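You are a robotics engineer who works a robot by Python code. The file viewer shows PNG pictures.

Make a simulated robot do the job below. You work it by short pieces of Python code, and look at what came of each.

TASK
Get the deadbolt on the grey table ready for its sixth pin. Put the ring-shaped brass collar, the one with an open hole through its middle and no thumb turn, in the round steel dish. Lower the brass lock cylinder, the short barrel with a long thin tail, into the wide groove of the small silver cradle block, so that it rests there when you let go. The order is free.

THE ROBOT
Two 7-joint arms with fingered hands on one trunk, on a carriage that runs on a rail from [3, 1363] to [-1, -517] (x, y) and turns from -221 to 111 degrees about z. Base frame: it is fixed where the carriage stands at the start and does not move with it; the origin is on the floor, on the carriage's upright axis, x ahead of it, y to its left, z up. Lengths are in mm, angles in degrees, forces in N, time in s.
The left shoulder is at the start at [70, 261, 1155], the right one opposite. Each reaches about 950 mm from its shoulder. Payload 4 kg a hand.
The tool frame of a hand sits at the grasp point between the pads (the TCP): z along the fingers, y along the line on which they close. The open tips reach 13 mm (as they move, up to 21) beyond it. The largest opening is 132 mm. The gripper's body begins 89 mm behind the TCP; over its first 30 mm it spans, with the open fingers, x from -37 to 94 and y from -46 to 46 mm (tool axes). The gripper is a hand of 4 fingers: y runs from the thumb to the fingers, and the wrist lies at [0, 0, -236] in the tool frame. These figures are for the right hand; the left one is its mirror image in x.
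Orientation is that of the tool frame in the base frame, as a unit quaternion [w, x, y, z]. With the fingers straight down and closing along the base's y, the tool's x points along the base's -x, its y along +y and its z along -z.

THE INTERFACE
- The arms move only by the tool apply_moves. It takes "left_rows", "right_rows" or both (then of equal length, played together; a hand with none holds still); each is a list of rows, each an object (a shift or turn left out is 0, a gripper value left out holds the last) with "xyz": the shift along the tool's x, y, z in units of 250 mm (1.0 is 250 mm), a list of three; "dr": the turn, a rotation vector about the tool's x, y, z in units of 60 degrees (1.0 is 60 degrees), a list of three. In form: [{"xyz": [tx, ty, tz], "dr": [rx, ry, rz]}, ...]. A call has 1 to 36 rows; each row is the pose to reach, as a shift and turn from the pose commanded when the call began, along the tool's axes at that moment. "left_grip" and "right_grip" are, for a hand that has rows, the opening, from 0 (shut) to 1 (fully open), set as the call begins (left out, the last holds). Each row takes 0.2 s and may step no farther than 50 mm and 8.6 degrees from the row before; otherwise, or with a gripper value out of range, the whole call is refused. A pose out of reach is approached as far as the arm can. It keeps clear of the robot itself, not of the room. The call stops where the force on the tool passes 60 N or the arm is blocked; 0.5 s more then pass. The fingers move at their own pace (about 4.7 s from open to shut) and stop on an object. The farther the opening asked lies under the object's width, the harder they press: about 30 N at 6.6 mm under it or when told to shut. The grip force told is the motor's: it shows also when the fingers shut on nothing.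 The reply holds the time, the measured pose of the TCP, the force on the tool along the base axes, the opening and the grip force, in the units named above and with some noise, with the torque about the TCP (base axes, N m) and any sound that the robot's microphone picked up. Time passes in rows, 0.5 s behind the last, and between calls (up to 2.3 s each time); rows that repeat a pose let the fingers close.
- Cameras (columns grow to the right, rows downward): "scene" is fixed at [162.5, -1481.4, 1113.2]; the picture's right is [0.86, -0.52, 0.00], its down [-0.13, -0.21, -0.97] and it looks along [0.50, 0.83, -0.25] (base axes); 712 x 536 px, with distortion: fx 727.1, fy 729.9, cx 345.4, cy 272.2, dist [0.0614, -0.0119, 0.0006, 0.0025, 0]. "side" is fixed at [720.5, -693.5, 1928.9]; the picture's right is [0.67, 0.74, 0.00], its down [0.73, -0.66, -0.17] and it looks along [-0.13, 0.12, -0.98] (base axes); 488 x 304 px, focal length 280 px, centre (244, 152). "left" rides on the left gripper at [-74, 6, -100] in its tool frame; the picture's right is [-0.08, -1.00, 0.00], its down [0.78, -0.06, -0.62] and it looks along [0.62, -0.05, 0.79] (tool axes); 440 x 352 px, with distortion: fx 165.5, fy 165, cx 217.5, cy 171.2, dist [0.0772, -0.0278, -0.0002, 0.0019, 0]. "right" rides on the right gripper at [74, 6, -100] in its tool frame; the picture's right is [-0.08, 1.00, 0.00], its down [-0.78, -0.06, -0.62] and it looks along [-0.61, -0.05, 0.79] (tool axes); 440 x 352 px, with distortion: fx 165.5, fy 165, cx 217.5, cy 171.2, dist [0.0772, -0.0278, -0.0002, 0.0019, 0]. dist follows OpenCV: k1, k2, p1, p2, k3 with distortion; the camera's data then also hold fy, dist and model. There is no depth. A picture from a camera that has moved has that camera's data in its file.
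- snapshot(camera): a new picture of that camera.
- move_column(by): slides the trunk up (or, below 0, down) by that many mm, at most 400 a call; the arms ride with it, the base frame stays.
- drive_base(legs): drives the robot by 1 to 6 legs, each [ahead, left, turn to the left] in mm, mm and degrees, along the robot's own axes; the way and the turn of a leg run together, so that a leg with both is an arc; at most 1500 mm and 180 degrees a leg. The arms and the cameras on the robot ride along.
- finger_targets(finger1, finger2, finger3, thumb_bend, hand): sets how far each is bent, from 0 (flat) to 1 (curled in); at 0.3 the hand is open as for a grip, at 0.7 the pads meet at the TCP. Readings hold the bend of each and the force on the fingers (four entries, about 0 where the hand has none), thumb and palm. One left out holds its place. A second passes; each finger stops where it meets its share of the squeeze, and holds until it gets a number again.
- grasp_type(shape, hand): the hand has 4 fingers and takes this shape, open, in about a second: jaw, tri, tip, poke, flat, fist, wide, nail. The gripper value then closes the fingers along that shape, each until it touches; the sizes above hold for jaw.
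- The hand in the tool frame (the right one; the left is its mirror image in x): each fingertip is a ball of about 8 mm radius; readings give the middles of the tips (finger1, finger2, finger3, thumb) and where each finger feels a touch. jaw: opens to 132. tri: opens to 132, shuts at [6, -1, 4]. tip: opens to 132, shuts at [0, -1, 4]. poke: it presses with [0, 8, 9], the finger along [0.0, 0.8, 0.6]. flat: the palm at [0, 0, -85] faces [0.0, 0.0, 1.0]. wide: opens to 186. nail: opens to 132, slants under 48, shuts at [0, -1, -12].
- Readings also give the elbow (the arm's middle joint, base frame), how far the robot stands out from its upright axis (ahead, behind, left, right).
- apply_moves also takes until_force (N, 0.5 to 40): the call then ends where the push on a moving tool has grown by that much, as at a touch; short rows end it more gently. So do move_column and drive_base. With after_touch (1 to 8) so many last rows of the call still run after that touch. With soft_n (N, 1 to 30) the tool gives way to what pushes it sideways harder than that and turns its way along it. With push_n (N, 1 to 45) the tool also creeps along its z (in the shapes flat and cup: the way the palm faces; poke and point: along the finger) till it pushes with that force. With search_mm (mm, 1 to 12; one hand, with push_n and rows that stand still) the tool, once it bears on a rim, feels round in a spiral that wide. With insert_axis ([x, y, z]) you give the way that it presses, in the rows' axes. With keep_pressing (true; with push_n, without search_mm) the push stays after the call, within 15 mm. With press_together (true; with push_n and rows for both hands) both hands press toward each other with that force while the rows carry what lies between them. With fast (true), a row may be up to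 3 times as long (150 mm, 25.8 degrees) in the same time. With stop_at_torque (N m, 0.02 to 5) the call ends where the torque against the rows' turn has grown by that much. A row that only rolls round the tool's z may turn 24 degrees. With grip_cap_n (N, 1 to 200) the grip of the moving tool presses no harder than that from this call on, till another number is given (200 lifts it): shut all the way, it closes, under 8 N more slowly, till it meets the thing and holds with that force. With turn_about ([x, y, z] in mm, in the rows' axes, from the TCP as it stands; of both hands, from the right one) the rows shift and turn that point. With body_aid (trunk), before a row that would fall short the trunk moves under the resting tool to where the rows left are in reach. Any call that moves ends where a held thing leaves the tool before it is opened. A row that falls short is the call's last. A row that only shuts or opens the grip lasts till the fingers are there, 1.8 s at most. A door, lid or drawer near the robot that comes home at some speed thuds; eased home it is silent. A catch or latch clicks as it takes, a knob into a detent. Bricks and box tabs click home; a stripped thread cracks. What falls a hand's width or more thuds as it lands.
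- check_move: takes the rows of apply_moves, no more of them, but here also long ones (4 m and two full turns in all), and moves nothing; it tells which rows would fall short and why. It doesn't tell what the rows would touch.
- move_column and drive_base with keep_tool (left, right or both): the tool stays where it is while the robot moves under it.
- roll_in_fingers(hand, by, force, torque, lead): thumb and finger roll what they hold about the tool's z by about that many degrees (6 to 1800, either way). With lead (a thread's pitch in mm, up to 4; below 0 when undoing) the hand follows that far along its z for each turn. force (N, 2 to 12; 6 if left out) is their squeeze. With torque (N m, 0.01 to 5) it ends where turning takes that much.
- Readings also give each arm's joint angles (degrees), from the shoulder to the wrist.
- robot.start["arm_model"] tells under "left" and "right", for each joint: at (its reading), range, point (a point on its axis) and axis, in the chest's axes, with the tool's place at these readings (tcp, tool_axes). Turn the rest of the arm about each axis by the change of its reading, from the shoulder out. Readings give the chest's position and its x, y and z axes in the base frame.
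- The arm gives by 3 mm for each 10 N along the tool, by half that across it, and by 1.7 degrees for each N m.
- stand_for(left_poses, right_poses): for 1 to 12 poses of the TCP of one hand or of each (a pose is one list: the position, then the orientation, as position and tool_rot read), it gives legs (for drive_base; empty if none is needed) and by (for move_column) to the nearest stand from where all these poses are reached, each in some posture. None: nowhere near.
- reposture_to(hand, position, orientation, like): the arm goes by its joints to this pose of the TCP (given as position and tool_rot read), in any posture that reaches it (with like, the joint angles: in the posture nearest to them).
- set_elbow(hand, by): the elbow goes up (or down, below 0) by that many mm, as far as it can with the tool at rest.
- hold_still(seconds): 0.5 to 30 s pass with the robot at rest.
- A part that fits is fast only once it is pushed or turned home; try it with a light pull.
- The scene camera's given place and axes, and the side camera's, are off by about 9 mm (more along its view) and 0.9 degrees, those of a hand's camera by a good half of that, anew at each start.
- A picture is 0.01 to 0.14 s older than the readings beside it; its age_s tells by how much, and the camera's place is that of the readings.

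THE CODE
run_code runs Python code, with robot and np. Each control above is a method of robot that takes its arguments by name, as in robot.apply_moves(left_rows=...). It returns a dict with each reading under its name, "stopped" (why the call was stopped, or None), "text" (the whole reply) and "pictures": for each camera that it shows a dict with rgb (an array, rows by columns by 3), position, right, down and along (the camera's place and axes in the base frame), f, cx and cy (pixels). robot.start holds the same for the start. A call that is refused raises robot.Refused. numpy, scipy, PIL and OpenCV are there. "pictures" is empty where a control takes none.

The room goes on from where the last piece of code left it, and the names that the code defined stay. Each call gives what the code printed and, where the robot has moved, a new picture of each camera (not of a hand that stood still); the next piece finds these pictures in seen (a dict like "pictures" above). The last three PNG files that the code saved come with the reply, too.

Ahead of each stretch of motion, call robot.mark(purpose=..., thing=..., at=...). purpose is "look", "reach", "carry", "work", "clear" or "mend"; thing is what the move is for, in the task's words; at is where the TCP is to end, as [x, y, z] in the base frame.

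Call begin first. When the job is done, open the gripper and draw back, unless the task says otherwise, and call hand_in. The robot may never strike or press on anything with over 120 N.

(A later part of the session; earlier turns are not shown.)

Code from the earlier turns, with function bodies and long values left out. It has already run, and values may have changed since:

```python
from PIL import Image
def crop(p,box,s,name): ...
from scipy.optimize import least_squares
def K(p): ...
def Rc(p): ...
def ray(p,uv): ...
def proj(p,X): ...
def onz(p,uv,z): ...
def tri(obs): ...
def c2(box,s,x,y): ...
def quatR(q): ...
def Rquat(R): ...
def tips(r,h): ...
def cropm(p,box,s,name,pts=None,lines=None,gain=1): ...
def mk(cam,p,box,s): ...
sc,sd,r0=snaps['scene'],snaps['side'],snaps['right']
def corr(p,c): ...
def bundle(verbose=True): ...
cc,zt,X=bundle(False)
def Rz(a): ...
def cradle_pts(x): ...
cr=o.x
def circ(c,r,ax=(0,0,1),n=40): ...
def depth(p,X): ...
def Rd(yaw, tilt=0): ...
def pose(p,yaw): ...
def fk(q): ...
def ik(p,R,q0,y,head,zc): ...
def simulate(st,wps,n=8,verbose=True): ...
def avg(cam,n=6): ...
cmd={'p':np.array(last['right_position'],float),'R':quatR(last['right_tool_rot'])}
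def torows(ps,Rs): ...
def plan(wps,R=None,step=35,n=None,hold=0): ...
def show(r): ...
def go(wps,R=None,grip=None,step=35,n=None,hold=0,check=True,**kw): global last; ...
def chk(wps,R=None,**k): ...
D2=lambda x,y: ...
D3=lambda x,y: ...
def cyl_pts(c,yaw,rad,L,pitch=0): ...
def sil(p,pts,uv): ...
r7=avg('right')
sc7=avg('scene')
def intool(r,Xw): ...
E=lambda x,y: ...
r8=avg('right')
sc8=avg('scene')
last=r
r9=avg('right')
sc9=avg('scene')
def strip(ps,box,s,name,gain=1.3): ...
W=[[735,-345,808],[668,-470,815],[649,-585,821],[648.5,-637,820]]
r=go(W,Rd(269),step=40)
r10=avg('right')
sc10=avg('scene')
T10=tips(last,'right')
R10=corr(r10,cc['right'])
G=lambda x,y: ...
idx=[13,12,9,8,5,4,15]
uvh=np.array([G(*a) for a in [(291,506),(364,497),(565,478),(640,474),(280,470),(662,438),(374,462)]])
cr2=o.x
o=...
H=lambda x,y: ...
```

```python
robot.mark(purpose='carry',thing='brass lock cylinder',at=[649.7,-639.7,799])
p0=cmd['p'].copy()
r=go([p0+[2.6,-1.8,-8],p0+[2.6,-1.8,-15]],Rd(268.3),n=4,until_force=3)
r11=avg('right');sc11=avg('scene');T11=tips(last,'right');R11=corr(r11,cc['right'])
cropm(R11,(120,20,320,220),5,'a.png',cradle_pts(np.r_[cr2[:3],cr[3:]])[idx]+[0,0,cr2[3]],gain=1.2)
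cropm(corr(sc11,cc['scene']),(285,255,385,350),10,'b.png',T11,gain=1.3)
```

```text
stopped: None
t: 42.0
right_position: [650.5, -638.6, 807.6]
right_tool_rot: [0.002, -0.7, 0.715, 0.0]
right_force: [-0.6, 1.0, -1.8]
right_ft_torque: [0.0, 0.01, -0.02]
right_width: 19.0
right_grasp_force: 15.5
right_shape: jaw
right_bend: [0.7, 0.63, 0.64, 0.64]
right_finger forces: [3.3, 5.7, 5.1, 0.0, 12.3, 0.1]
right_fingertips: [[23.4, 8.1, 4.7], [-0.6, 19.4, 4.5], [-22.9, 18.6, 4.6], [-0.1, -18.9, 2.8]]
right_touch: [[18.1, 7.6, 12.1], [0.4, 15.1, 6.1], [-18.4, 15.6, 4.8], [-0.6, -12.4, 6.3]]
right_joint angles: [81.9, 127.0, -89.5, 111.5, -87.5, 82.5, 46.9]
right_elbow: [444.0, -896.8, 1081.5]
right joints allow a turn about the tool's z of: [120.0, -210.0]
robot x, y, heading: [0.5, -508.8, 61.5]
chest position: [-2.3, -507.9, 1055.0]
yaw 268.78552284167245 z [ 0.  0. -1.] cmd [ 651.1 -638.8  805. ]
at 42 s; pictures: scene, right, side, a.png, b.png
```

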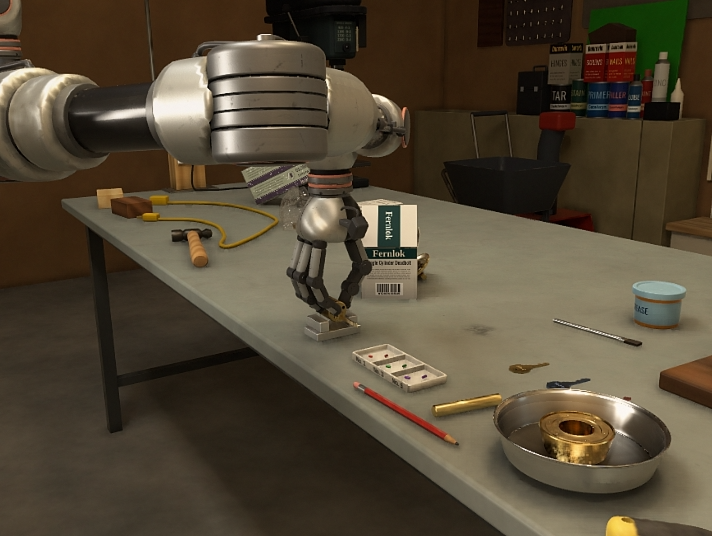

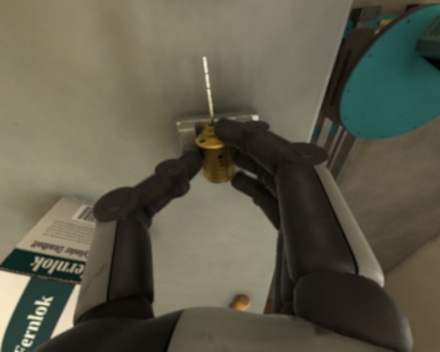

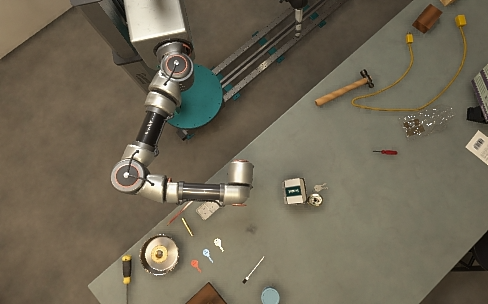

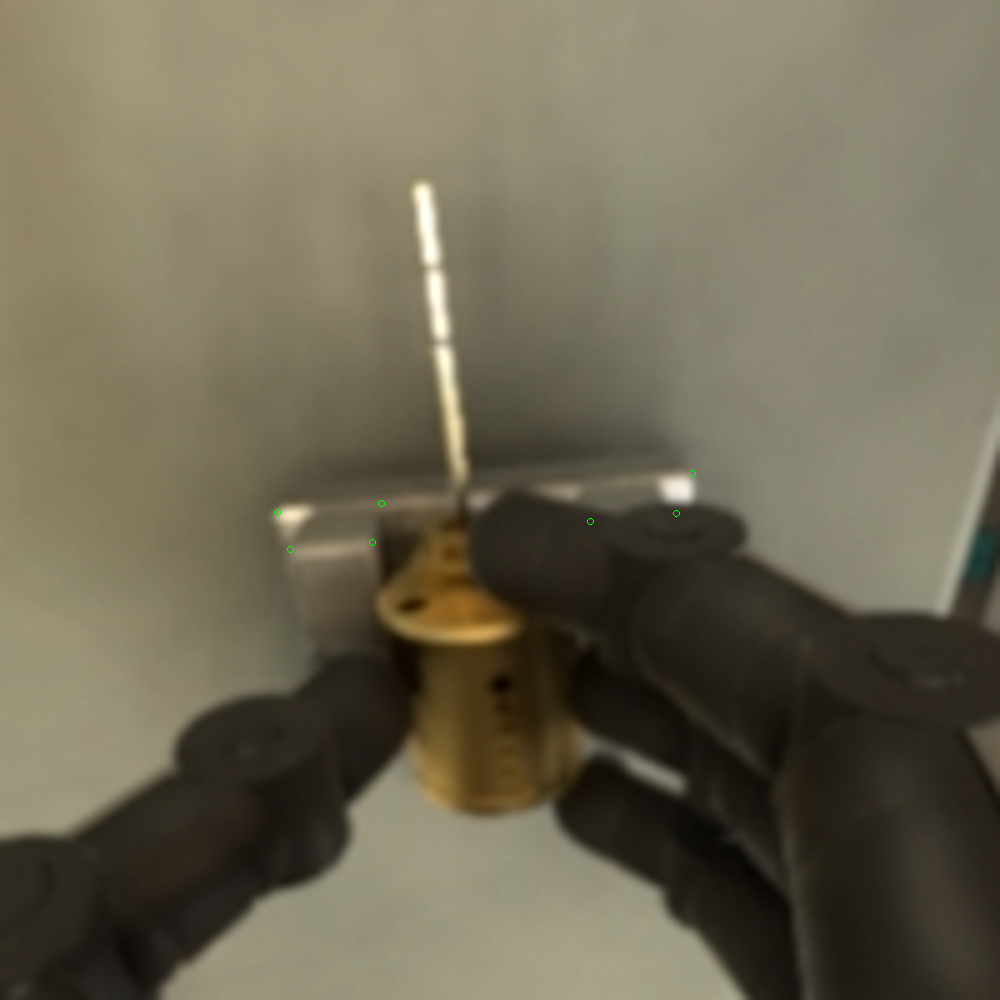

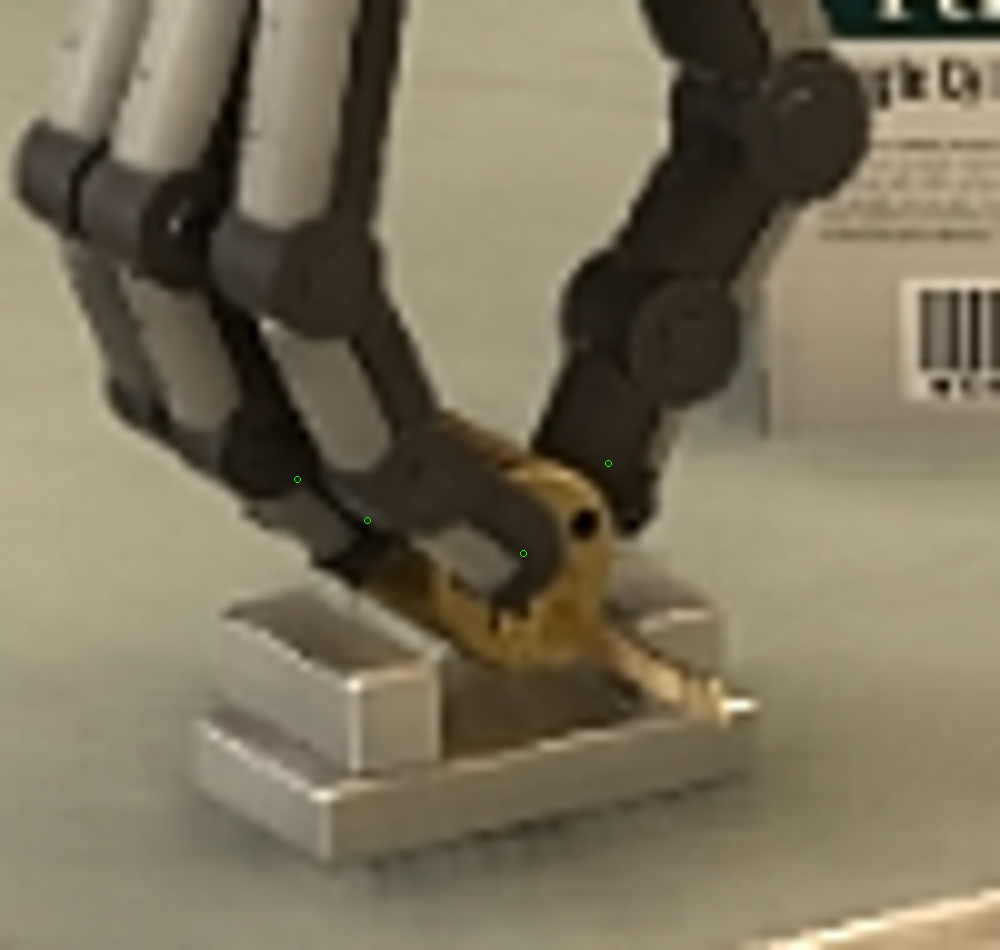

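```python
p0=cmd['p'].copy()
r=go([p0+[-0.4,-0.3,-14]],n=8,until_force=3)
r12=avg('right');sc12=avg('scene');T12=tips(last,'right');R12=corr(r12,cc['right'])
cropm(R12,(120,20,320,220),5,'a.png',cradle_pts(np.r_[cr2[:3],cr[3:]])[idx]+[0,0,cr2[3]],gain=1.2)
cropm(corr(sc12,cc['scene']),(285,255,385,350),10,'b.png',T12,[circ([648,-652.5,zt+10.15+14.3],14.3,(0,1,0))],gain=1.3)
```

```text
stopped: stopped in row 6 (right hand): the force on the tool changed by as much as was asked; the commanded pose now lies on the row's line, as far along as the tool got
t: 43.6
right_position: [648.9, -640.2, 800.8]
right_tool_rot: [0.002, -0.7, 0.715, 0.0]
right_force: [-0.5, -1.1, -2.0]
right_ft_torque: [0.0, -0.02, -0.01]
right_width: 19.6
right_grasp_force: 15.8
right_shape: jaw
right_bend: [0.7, 0.63, 0.64, 0.64]
right_finger forces: [3.3, 5.8, 5.1, 0.0, 12.4, 0.1]
right_fingertips: [[23.4, 8.1, 4.7], [-0.6, 19.4, 4.5], [-23.2, 17.2, 4.0], [-0.1, -18.9, 2.8]]
right_touch: [[17.7, 7.8, 11.9], [0.3, 14.5, 6.2], [-18.3, 15.3, 5.1], [0.0, -13.0, 6.2]]
right_joint angles: [81.7, 127.1, -90.5, 111.5, -87.9, 81.4, 46.8]
right_elbow: [444.1, -899.4, 1082.6]
right joints allow a turn about the tool's z of: [120.0, -210.0]
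robot x, y, heading: [0.5, -508.8, 61.5]
chest position: [-2.6, -507.9, 1055.0]
stopped in row 6 (right hand): the force on the tool changed by as much as was asked; the commanded pose now lies on the row's line, as far along as the tool got
yaw 268.78552284167245 z [ 0.  0. -1.] cmd [ 648.9 -640.2  800.8]
at 44 s; pictures: scene, right, side, a.png, b.png
```

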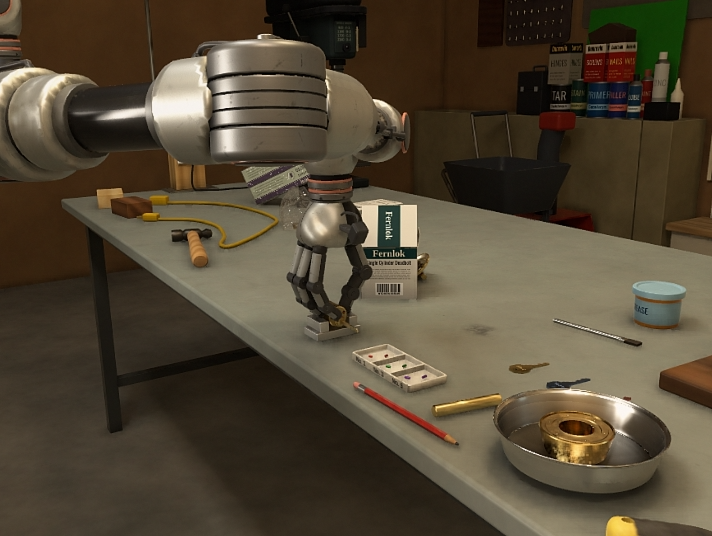

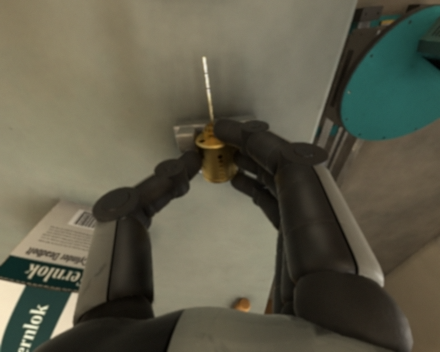

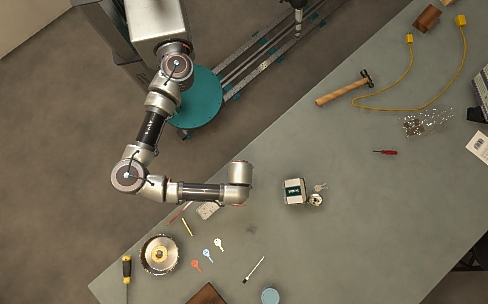

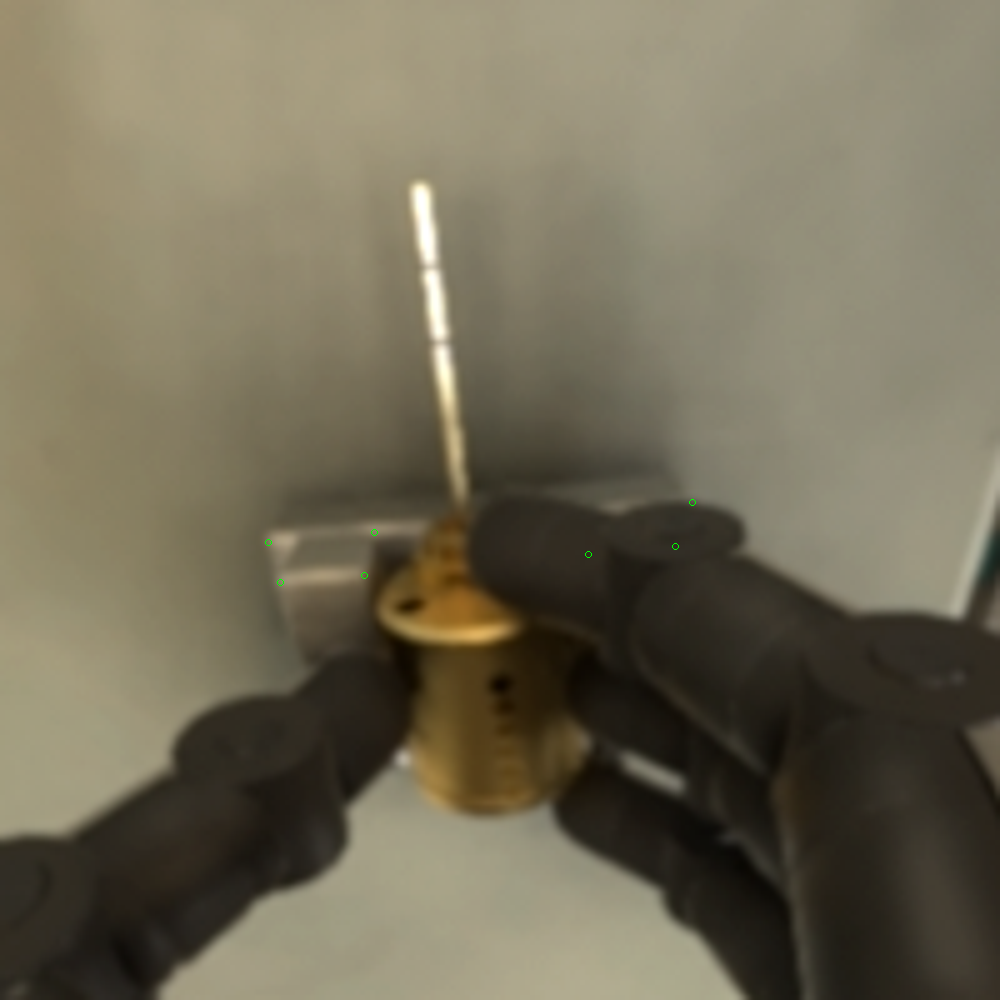

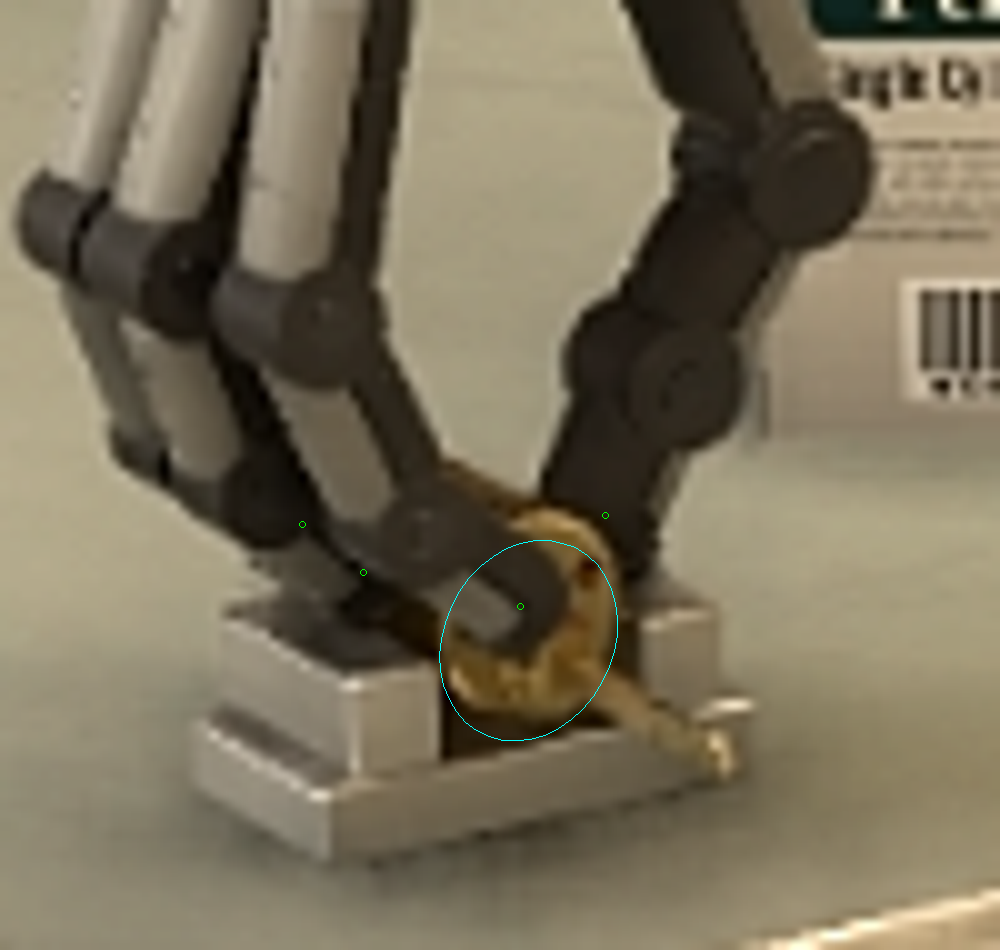

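```python
r=robot.apply_moves(right_rows=[{'xyz':[0,0,0]}]*5,grip_cap_n=1);last=r;show(r)
r13=avg('right');sc13=avg('scene');T13=tips(last,'right');R13=corr(r13,cc['right'])
cropm(R13,(120,20,320,220),5,'a.png',gain=1.2)
cropm(corr(sc13,cc['scene']),(285,255,385,350),10,'b.png',T13,[circ([648,-652.5,zt+10.15+14.3],14.3,(0,1,0))],gain=1.3)
```

```text
stopped: None
t: 45.1
right_position: [648.4, -639.1, 800.8]
right_tool_rot: [0.002, -0.7, 0.715, 0.0]
right_force: [-0.5, -0.5, 1.1]
right_mean force: [0.06, -0.3, 0.58]
right_ft_torque: [0.02, -0.01, 0.0]
right_width: 17.5
right_grasp_force: 1.0
right_shape: jaw
right_bend: [0.7, 0.63, 0.64, 0.64]
right_finger forces: [0.2, 0.9, 0.3, 0.0, 1.2, 0.1]
right_fingertips: [[23.4, 8.1, 4.7], [-0.3, 19.0, 5.1], [-23.1, 18.2, 5.1], [-0.1, -18.9, 2.8]]
right_touch: [-, [-0.6, 12.9, 7.7], -, [-0.4, -10.9, 7.3]]
right_joint angles: [81.7, 127.1, -90.4, 111.5, -87.8, 81.5, 46.7]
right_elbow: [443.8, -895.4, 1086.3]
right joints allow a turn about the tool's z of: [120.0, -210.0]
robot x, y, heading: [0.5, -508.8, 61.5]
chest position: [-2.6, -507.9, 1055.1]
yaw 268.78552284167245 z [ 0.  0. -1.] cmd [ 648.9 -640.2  800.8]
at 45 s; pictures: scene, side, a.png, b.png
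```

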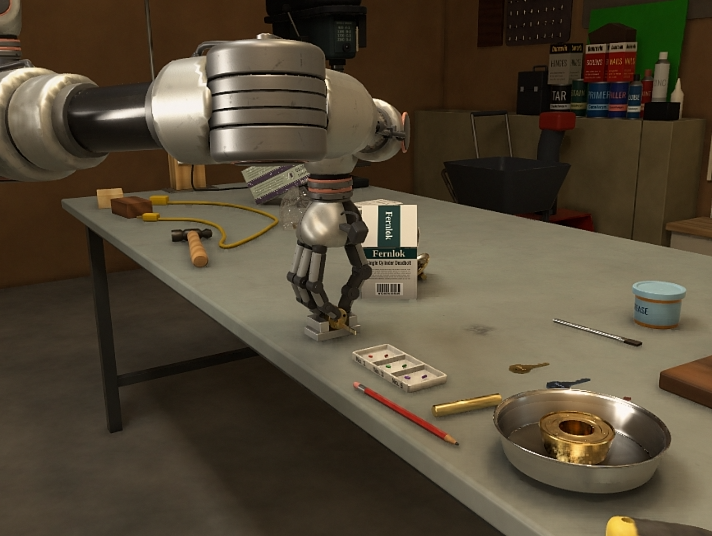

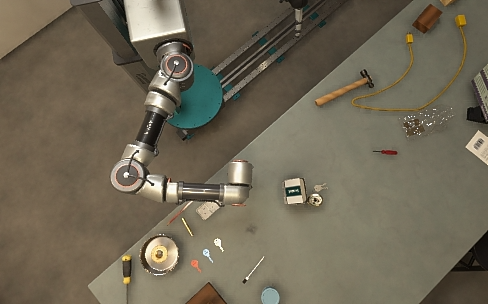

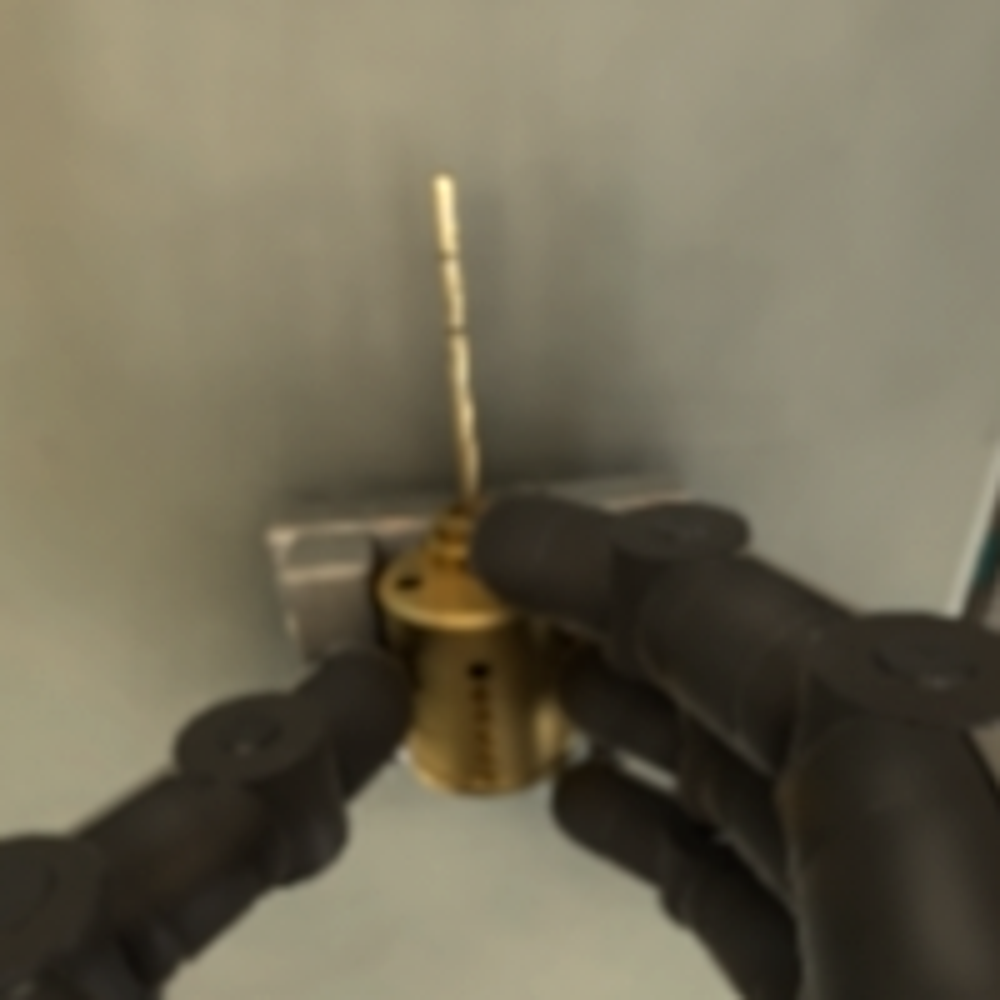

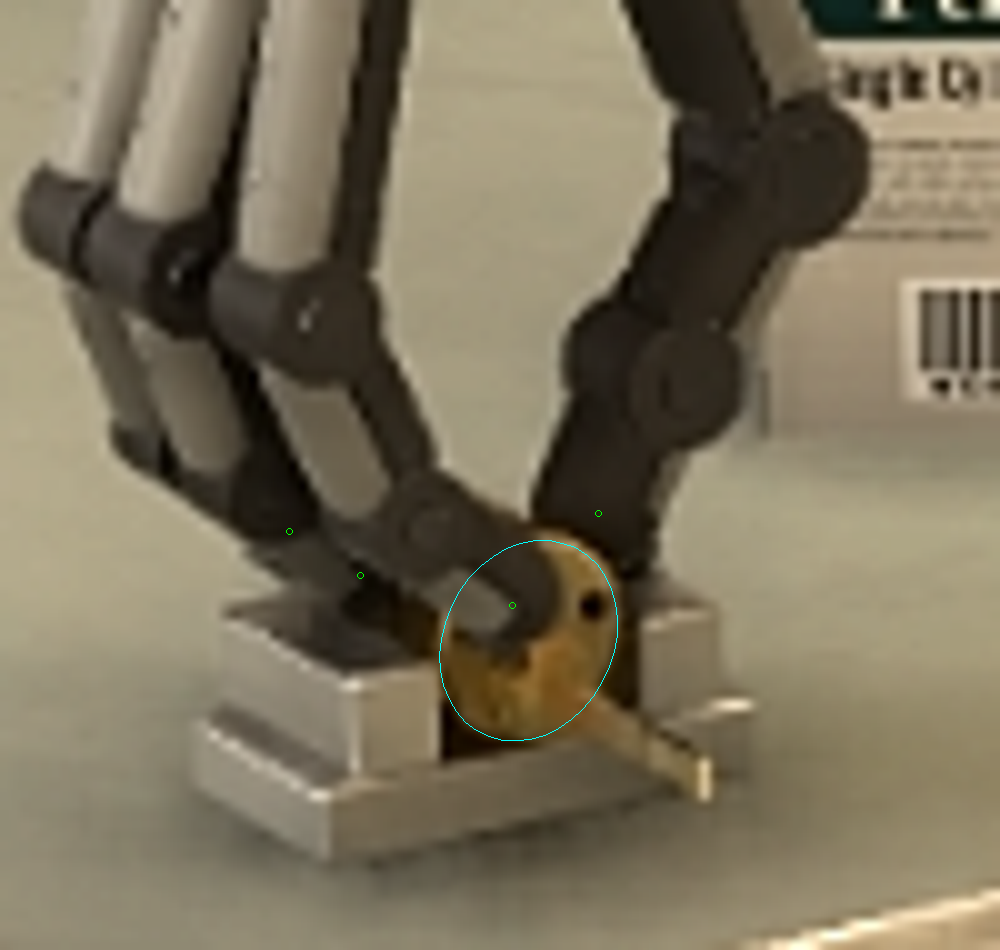

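```python
robot.mark(purpose='clear',thing='brass lock cylinder',at=[610,-640,940])
p0=cmd['p'].copy()
ps=[p0+np.array(d,float) for d in [(0,0,0),(0,0,1),(0,0,3),(0,0,8),(0,0,20),(0,0,42),(-6,0,72),(-18,0,102),(-31,0,126),(-39,0,139)]]
r=robot.apply_moves(right_rows=torows(ps,[cmd['R']]*len(ps)),right_grip=0.6);last=r;cmd['p']=ps[-1];show(r)
r14=avg('right');sc14=avg('scene');sd14=avg('side')
strip([sc,sc14],(290,290,380,355),7,'a.png',1.2)
cropm(r14,(140,0,300,130),6,'b.png',gain=1.1)
strip([sc,sc14],(330,190,712,536),2,'c.png',1.1)
```

```text
stopped: None
t: 48.8
right_position: [611.4, -641.1, 939.1]
right_tool_rot: [0.002, -0.7, 0.715, 0.0]
right_force: [0.6, 0.0, -0.1]
right_ft_torque: [-0.02, 0.04, -0.01]
right_width: 77.9
right_grasp_force: 0.1
right_shape: jaw
right_bend: [0.46, 0.46, 0.46, 0.47]
right_finger forces: [0.0, 0.0, 0.0, 0.0, 0.0, 0.0]
right_fingertips: [[23.9, 48.1, 4.6], [-0.4, 47.6, 4.7], [-22.7, 46.5, 5.2], [-0.2, -48.5, 3.9]]
right_joint angles: [79.1, 130.7, -66.6, 115.4, -76.9, 100.1, 49.8]
right_elbow: [421.5, -905.2, 1107.2]
right joints allow a turn about the tool's z of: [130.0, -220.0]
robot x, y, heading: [0.5, -508.8, 61.5]
chest position: [-1.2, -507.9, 1055.5]
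yaw 268.78552284167245 z [ 0.  0. -1.] cmd [ 609.9 -640.2  939.8]
at 49 s; pictures: scene, right, side, a.png, b.png, c.png
```

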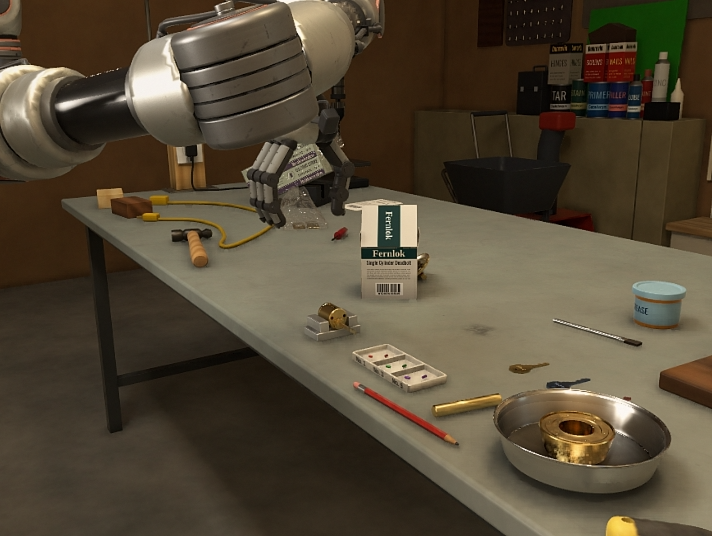

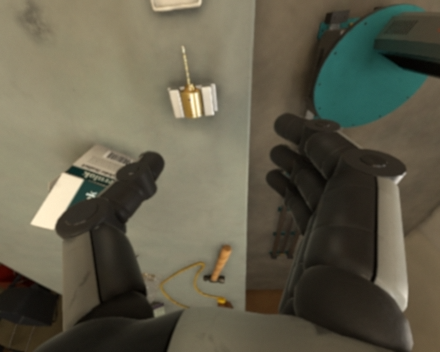

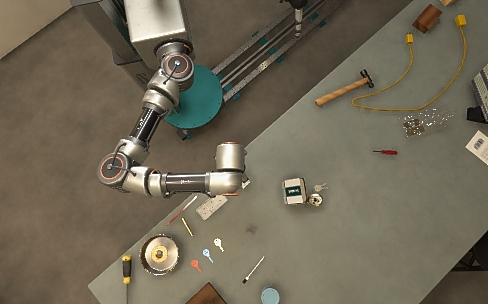

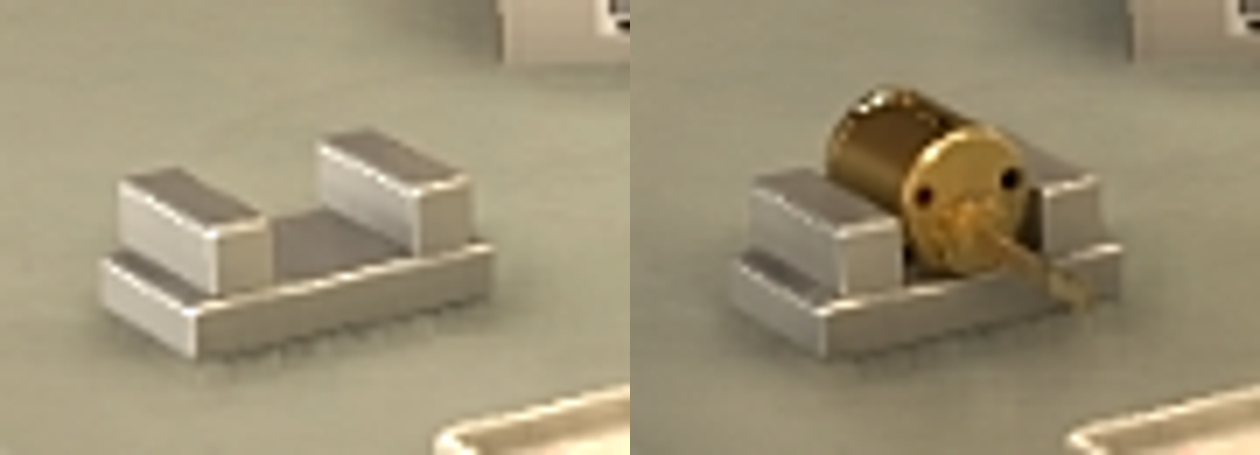

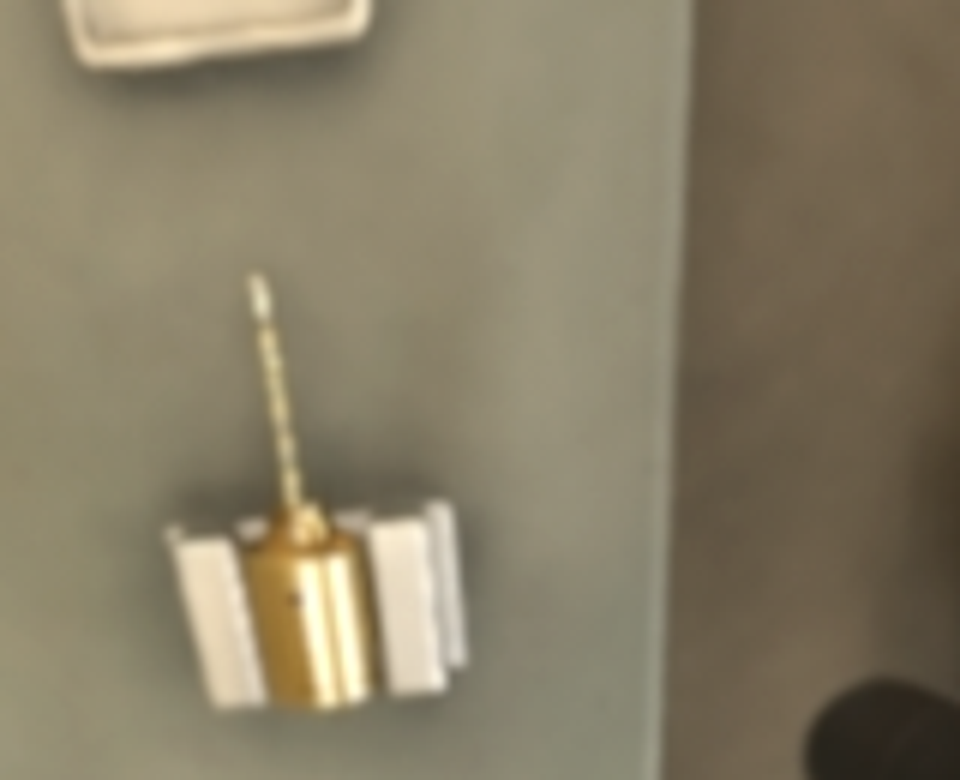

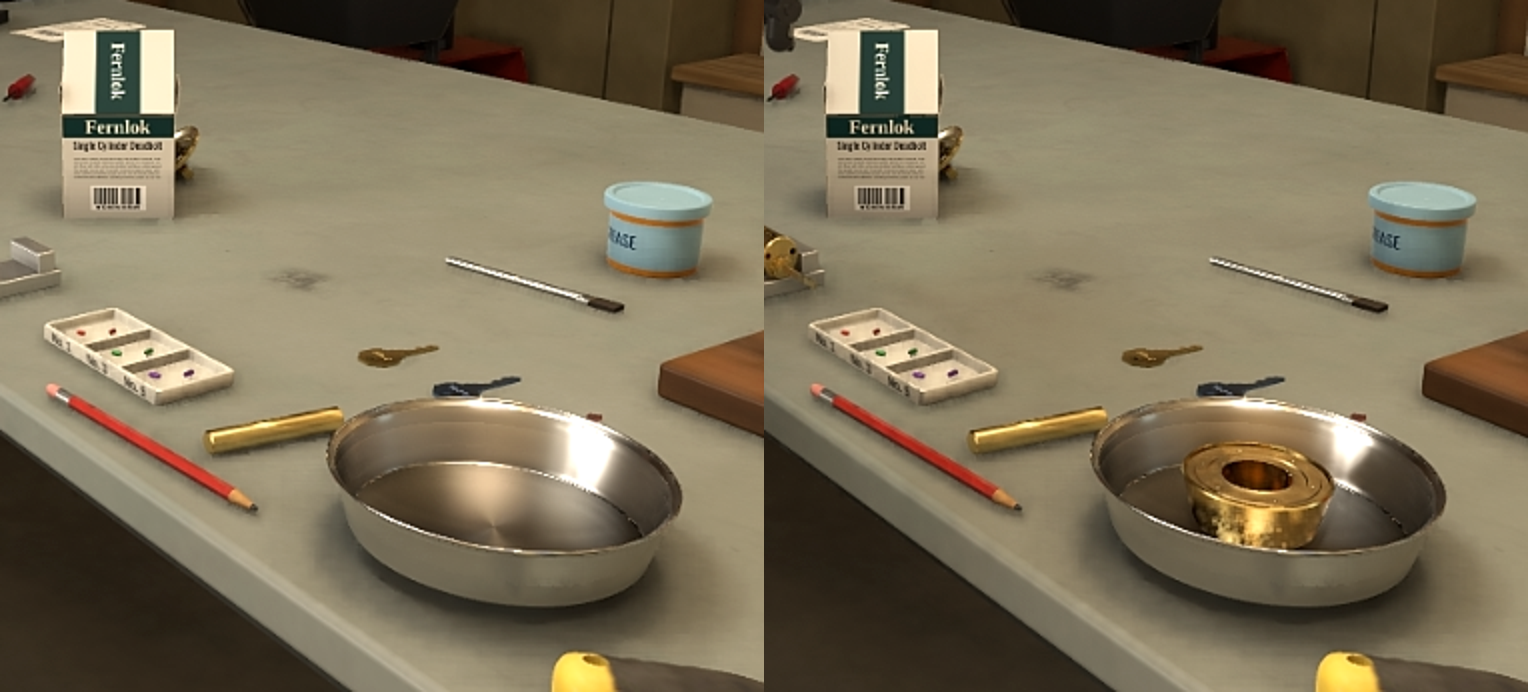

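Request:
hand_in()

```text
Handed in.
```

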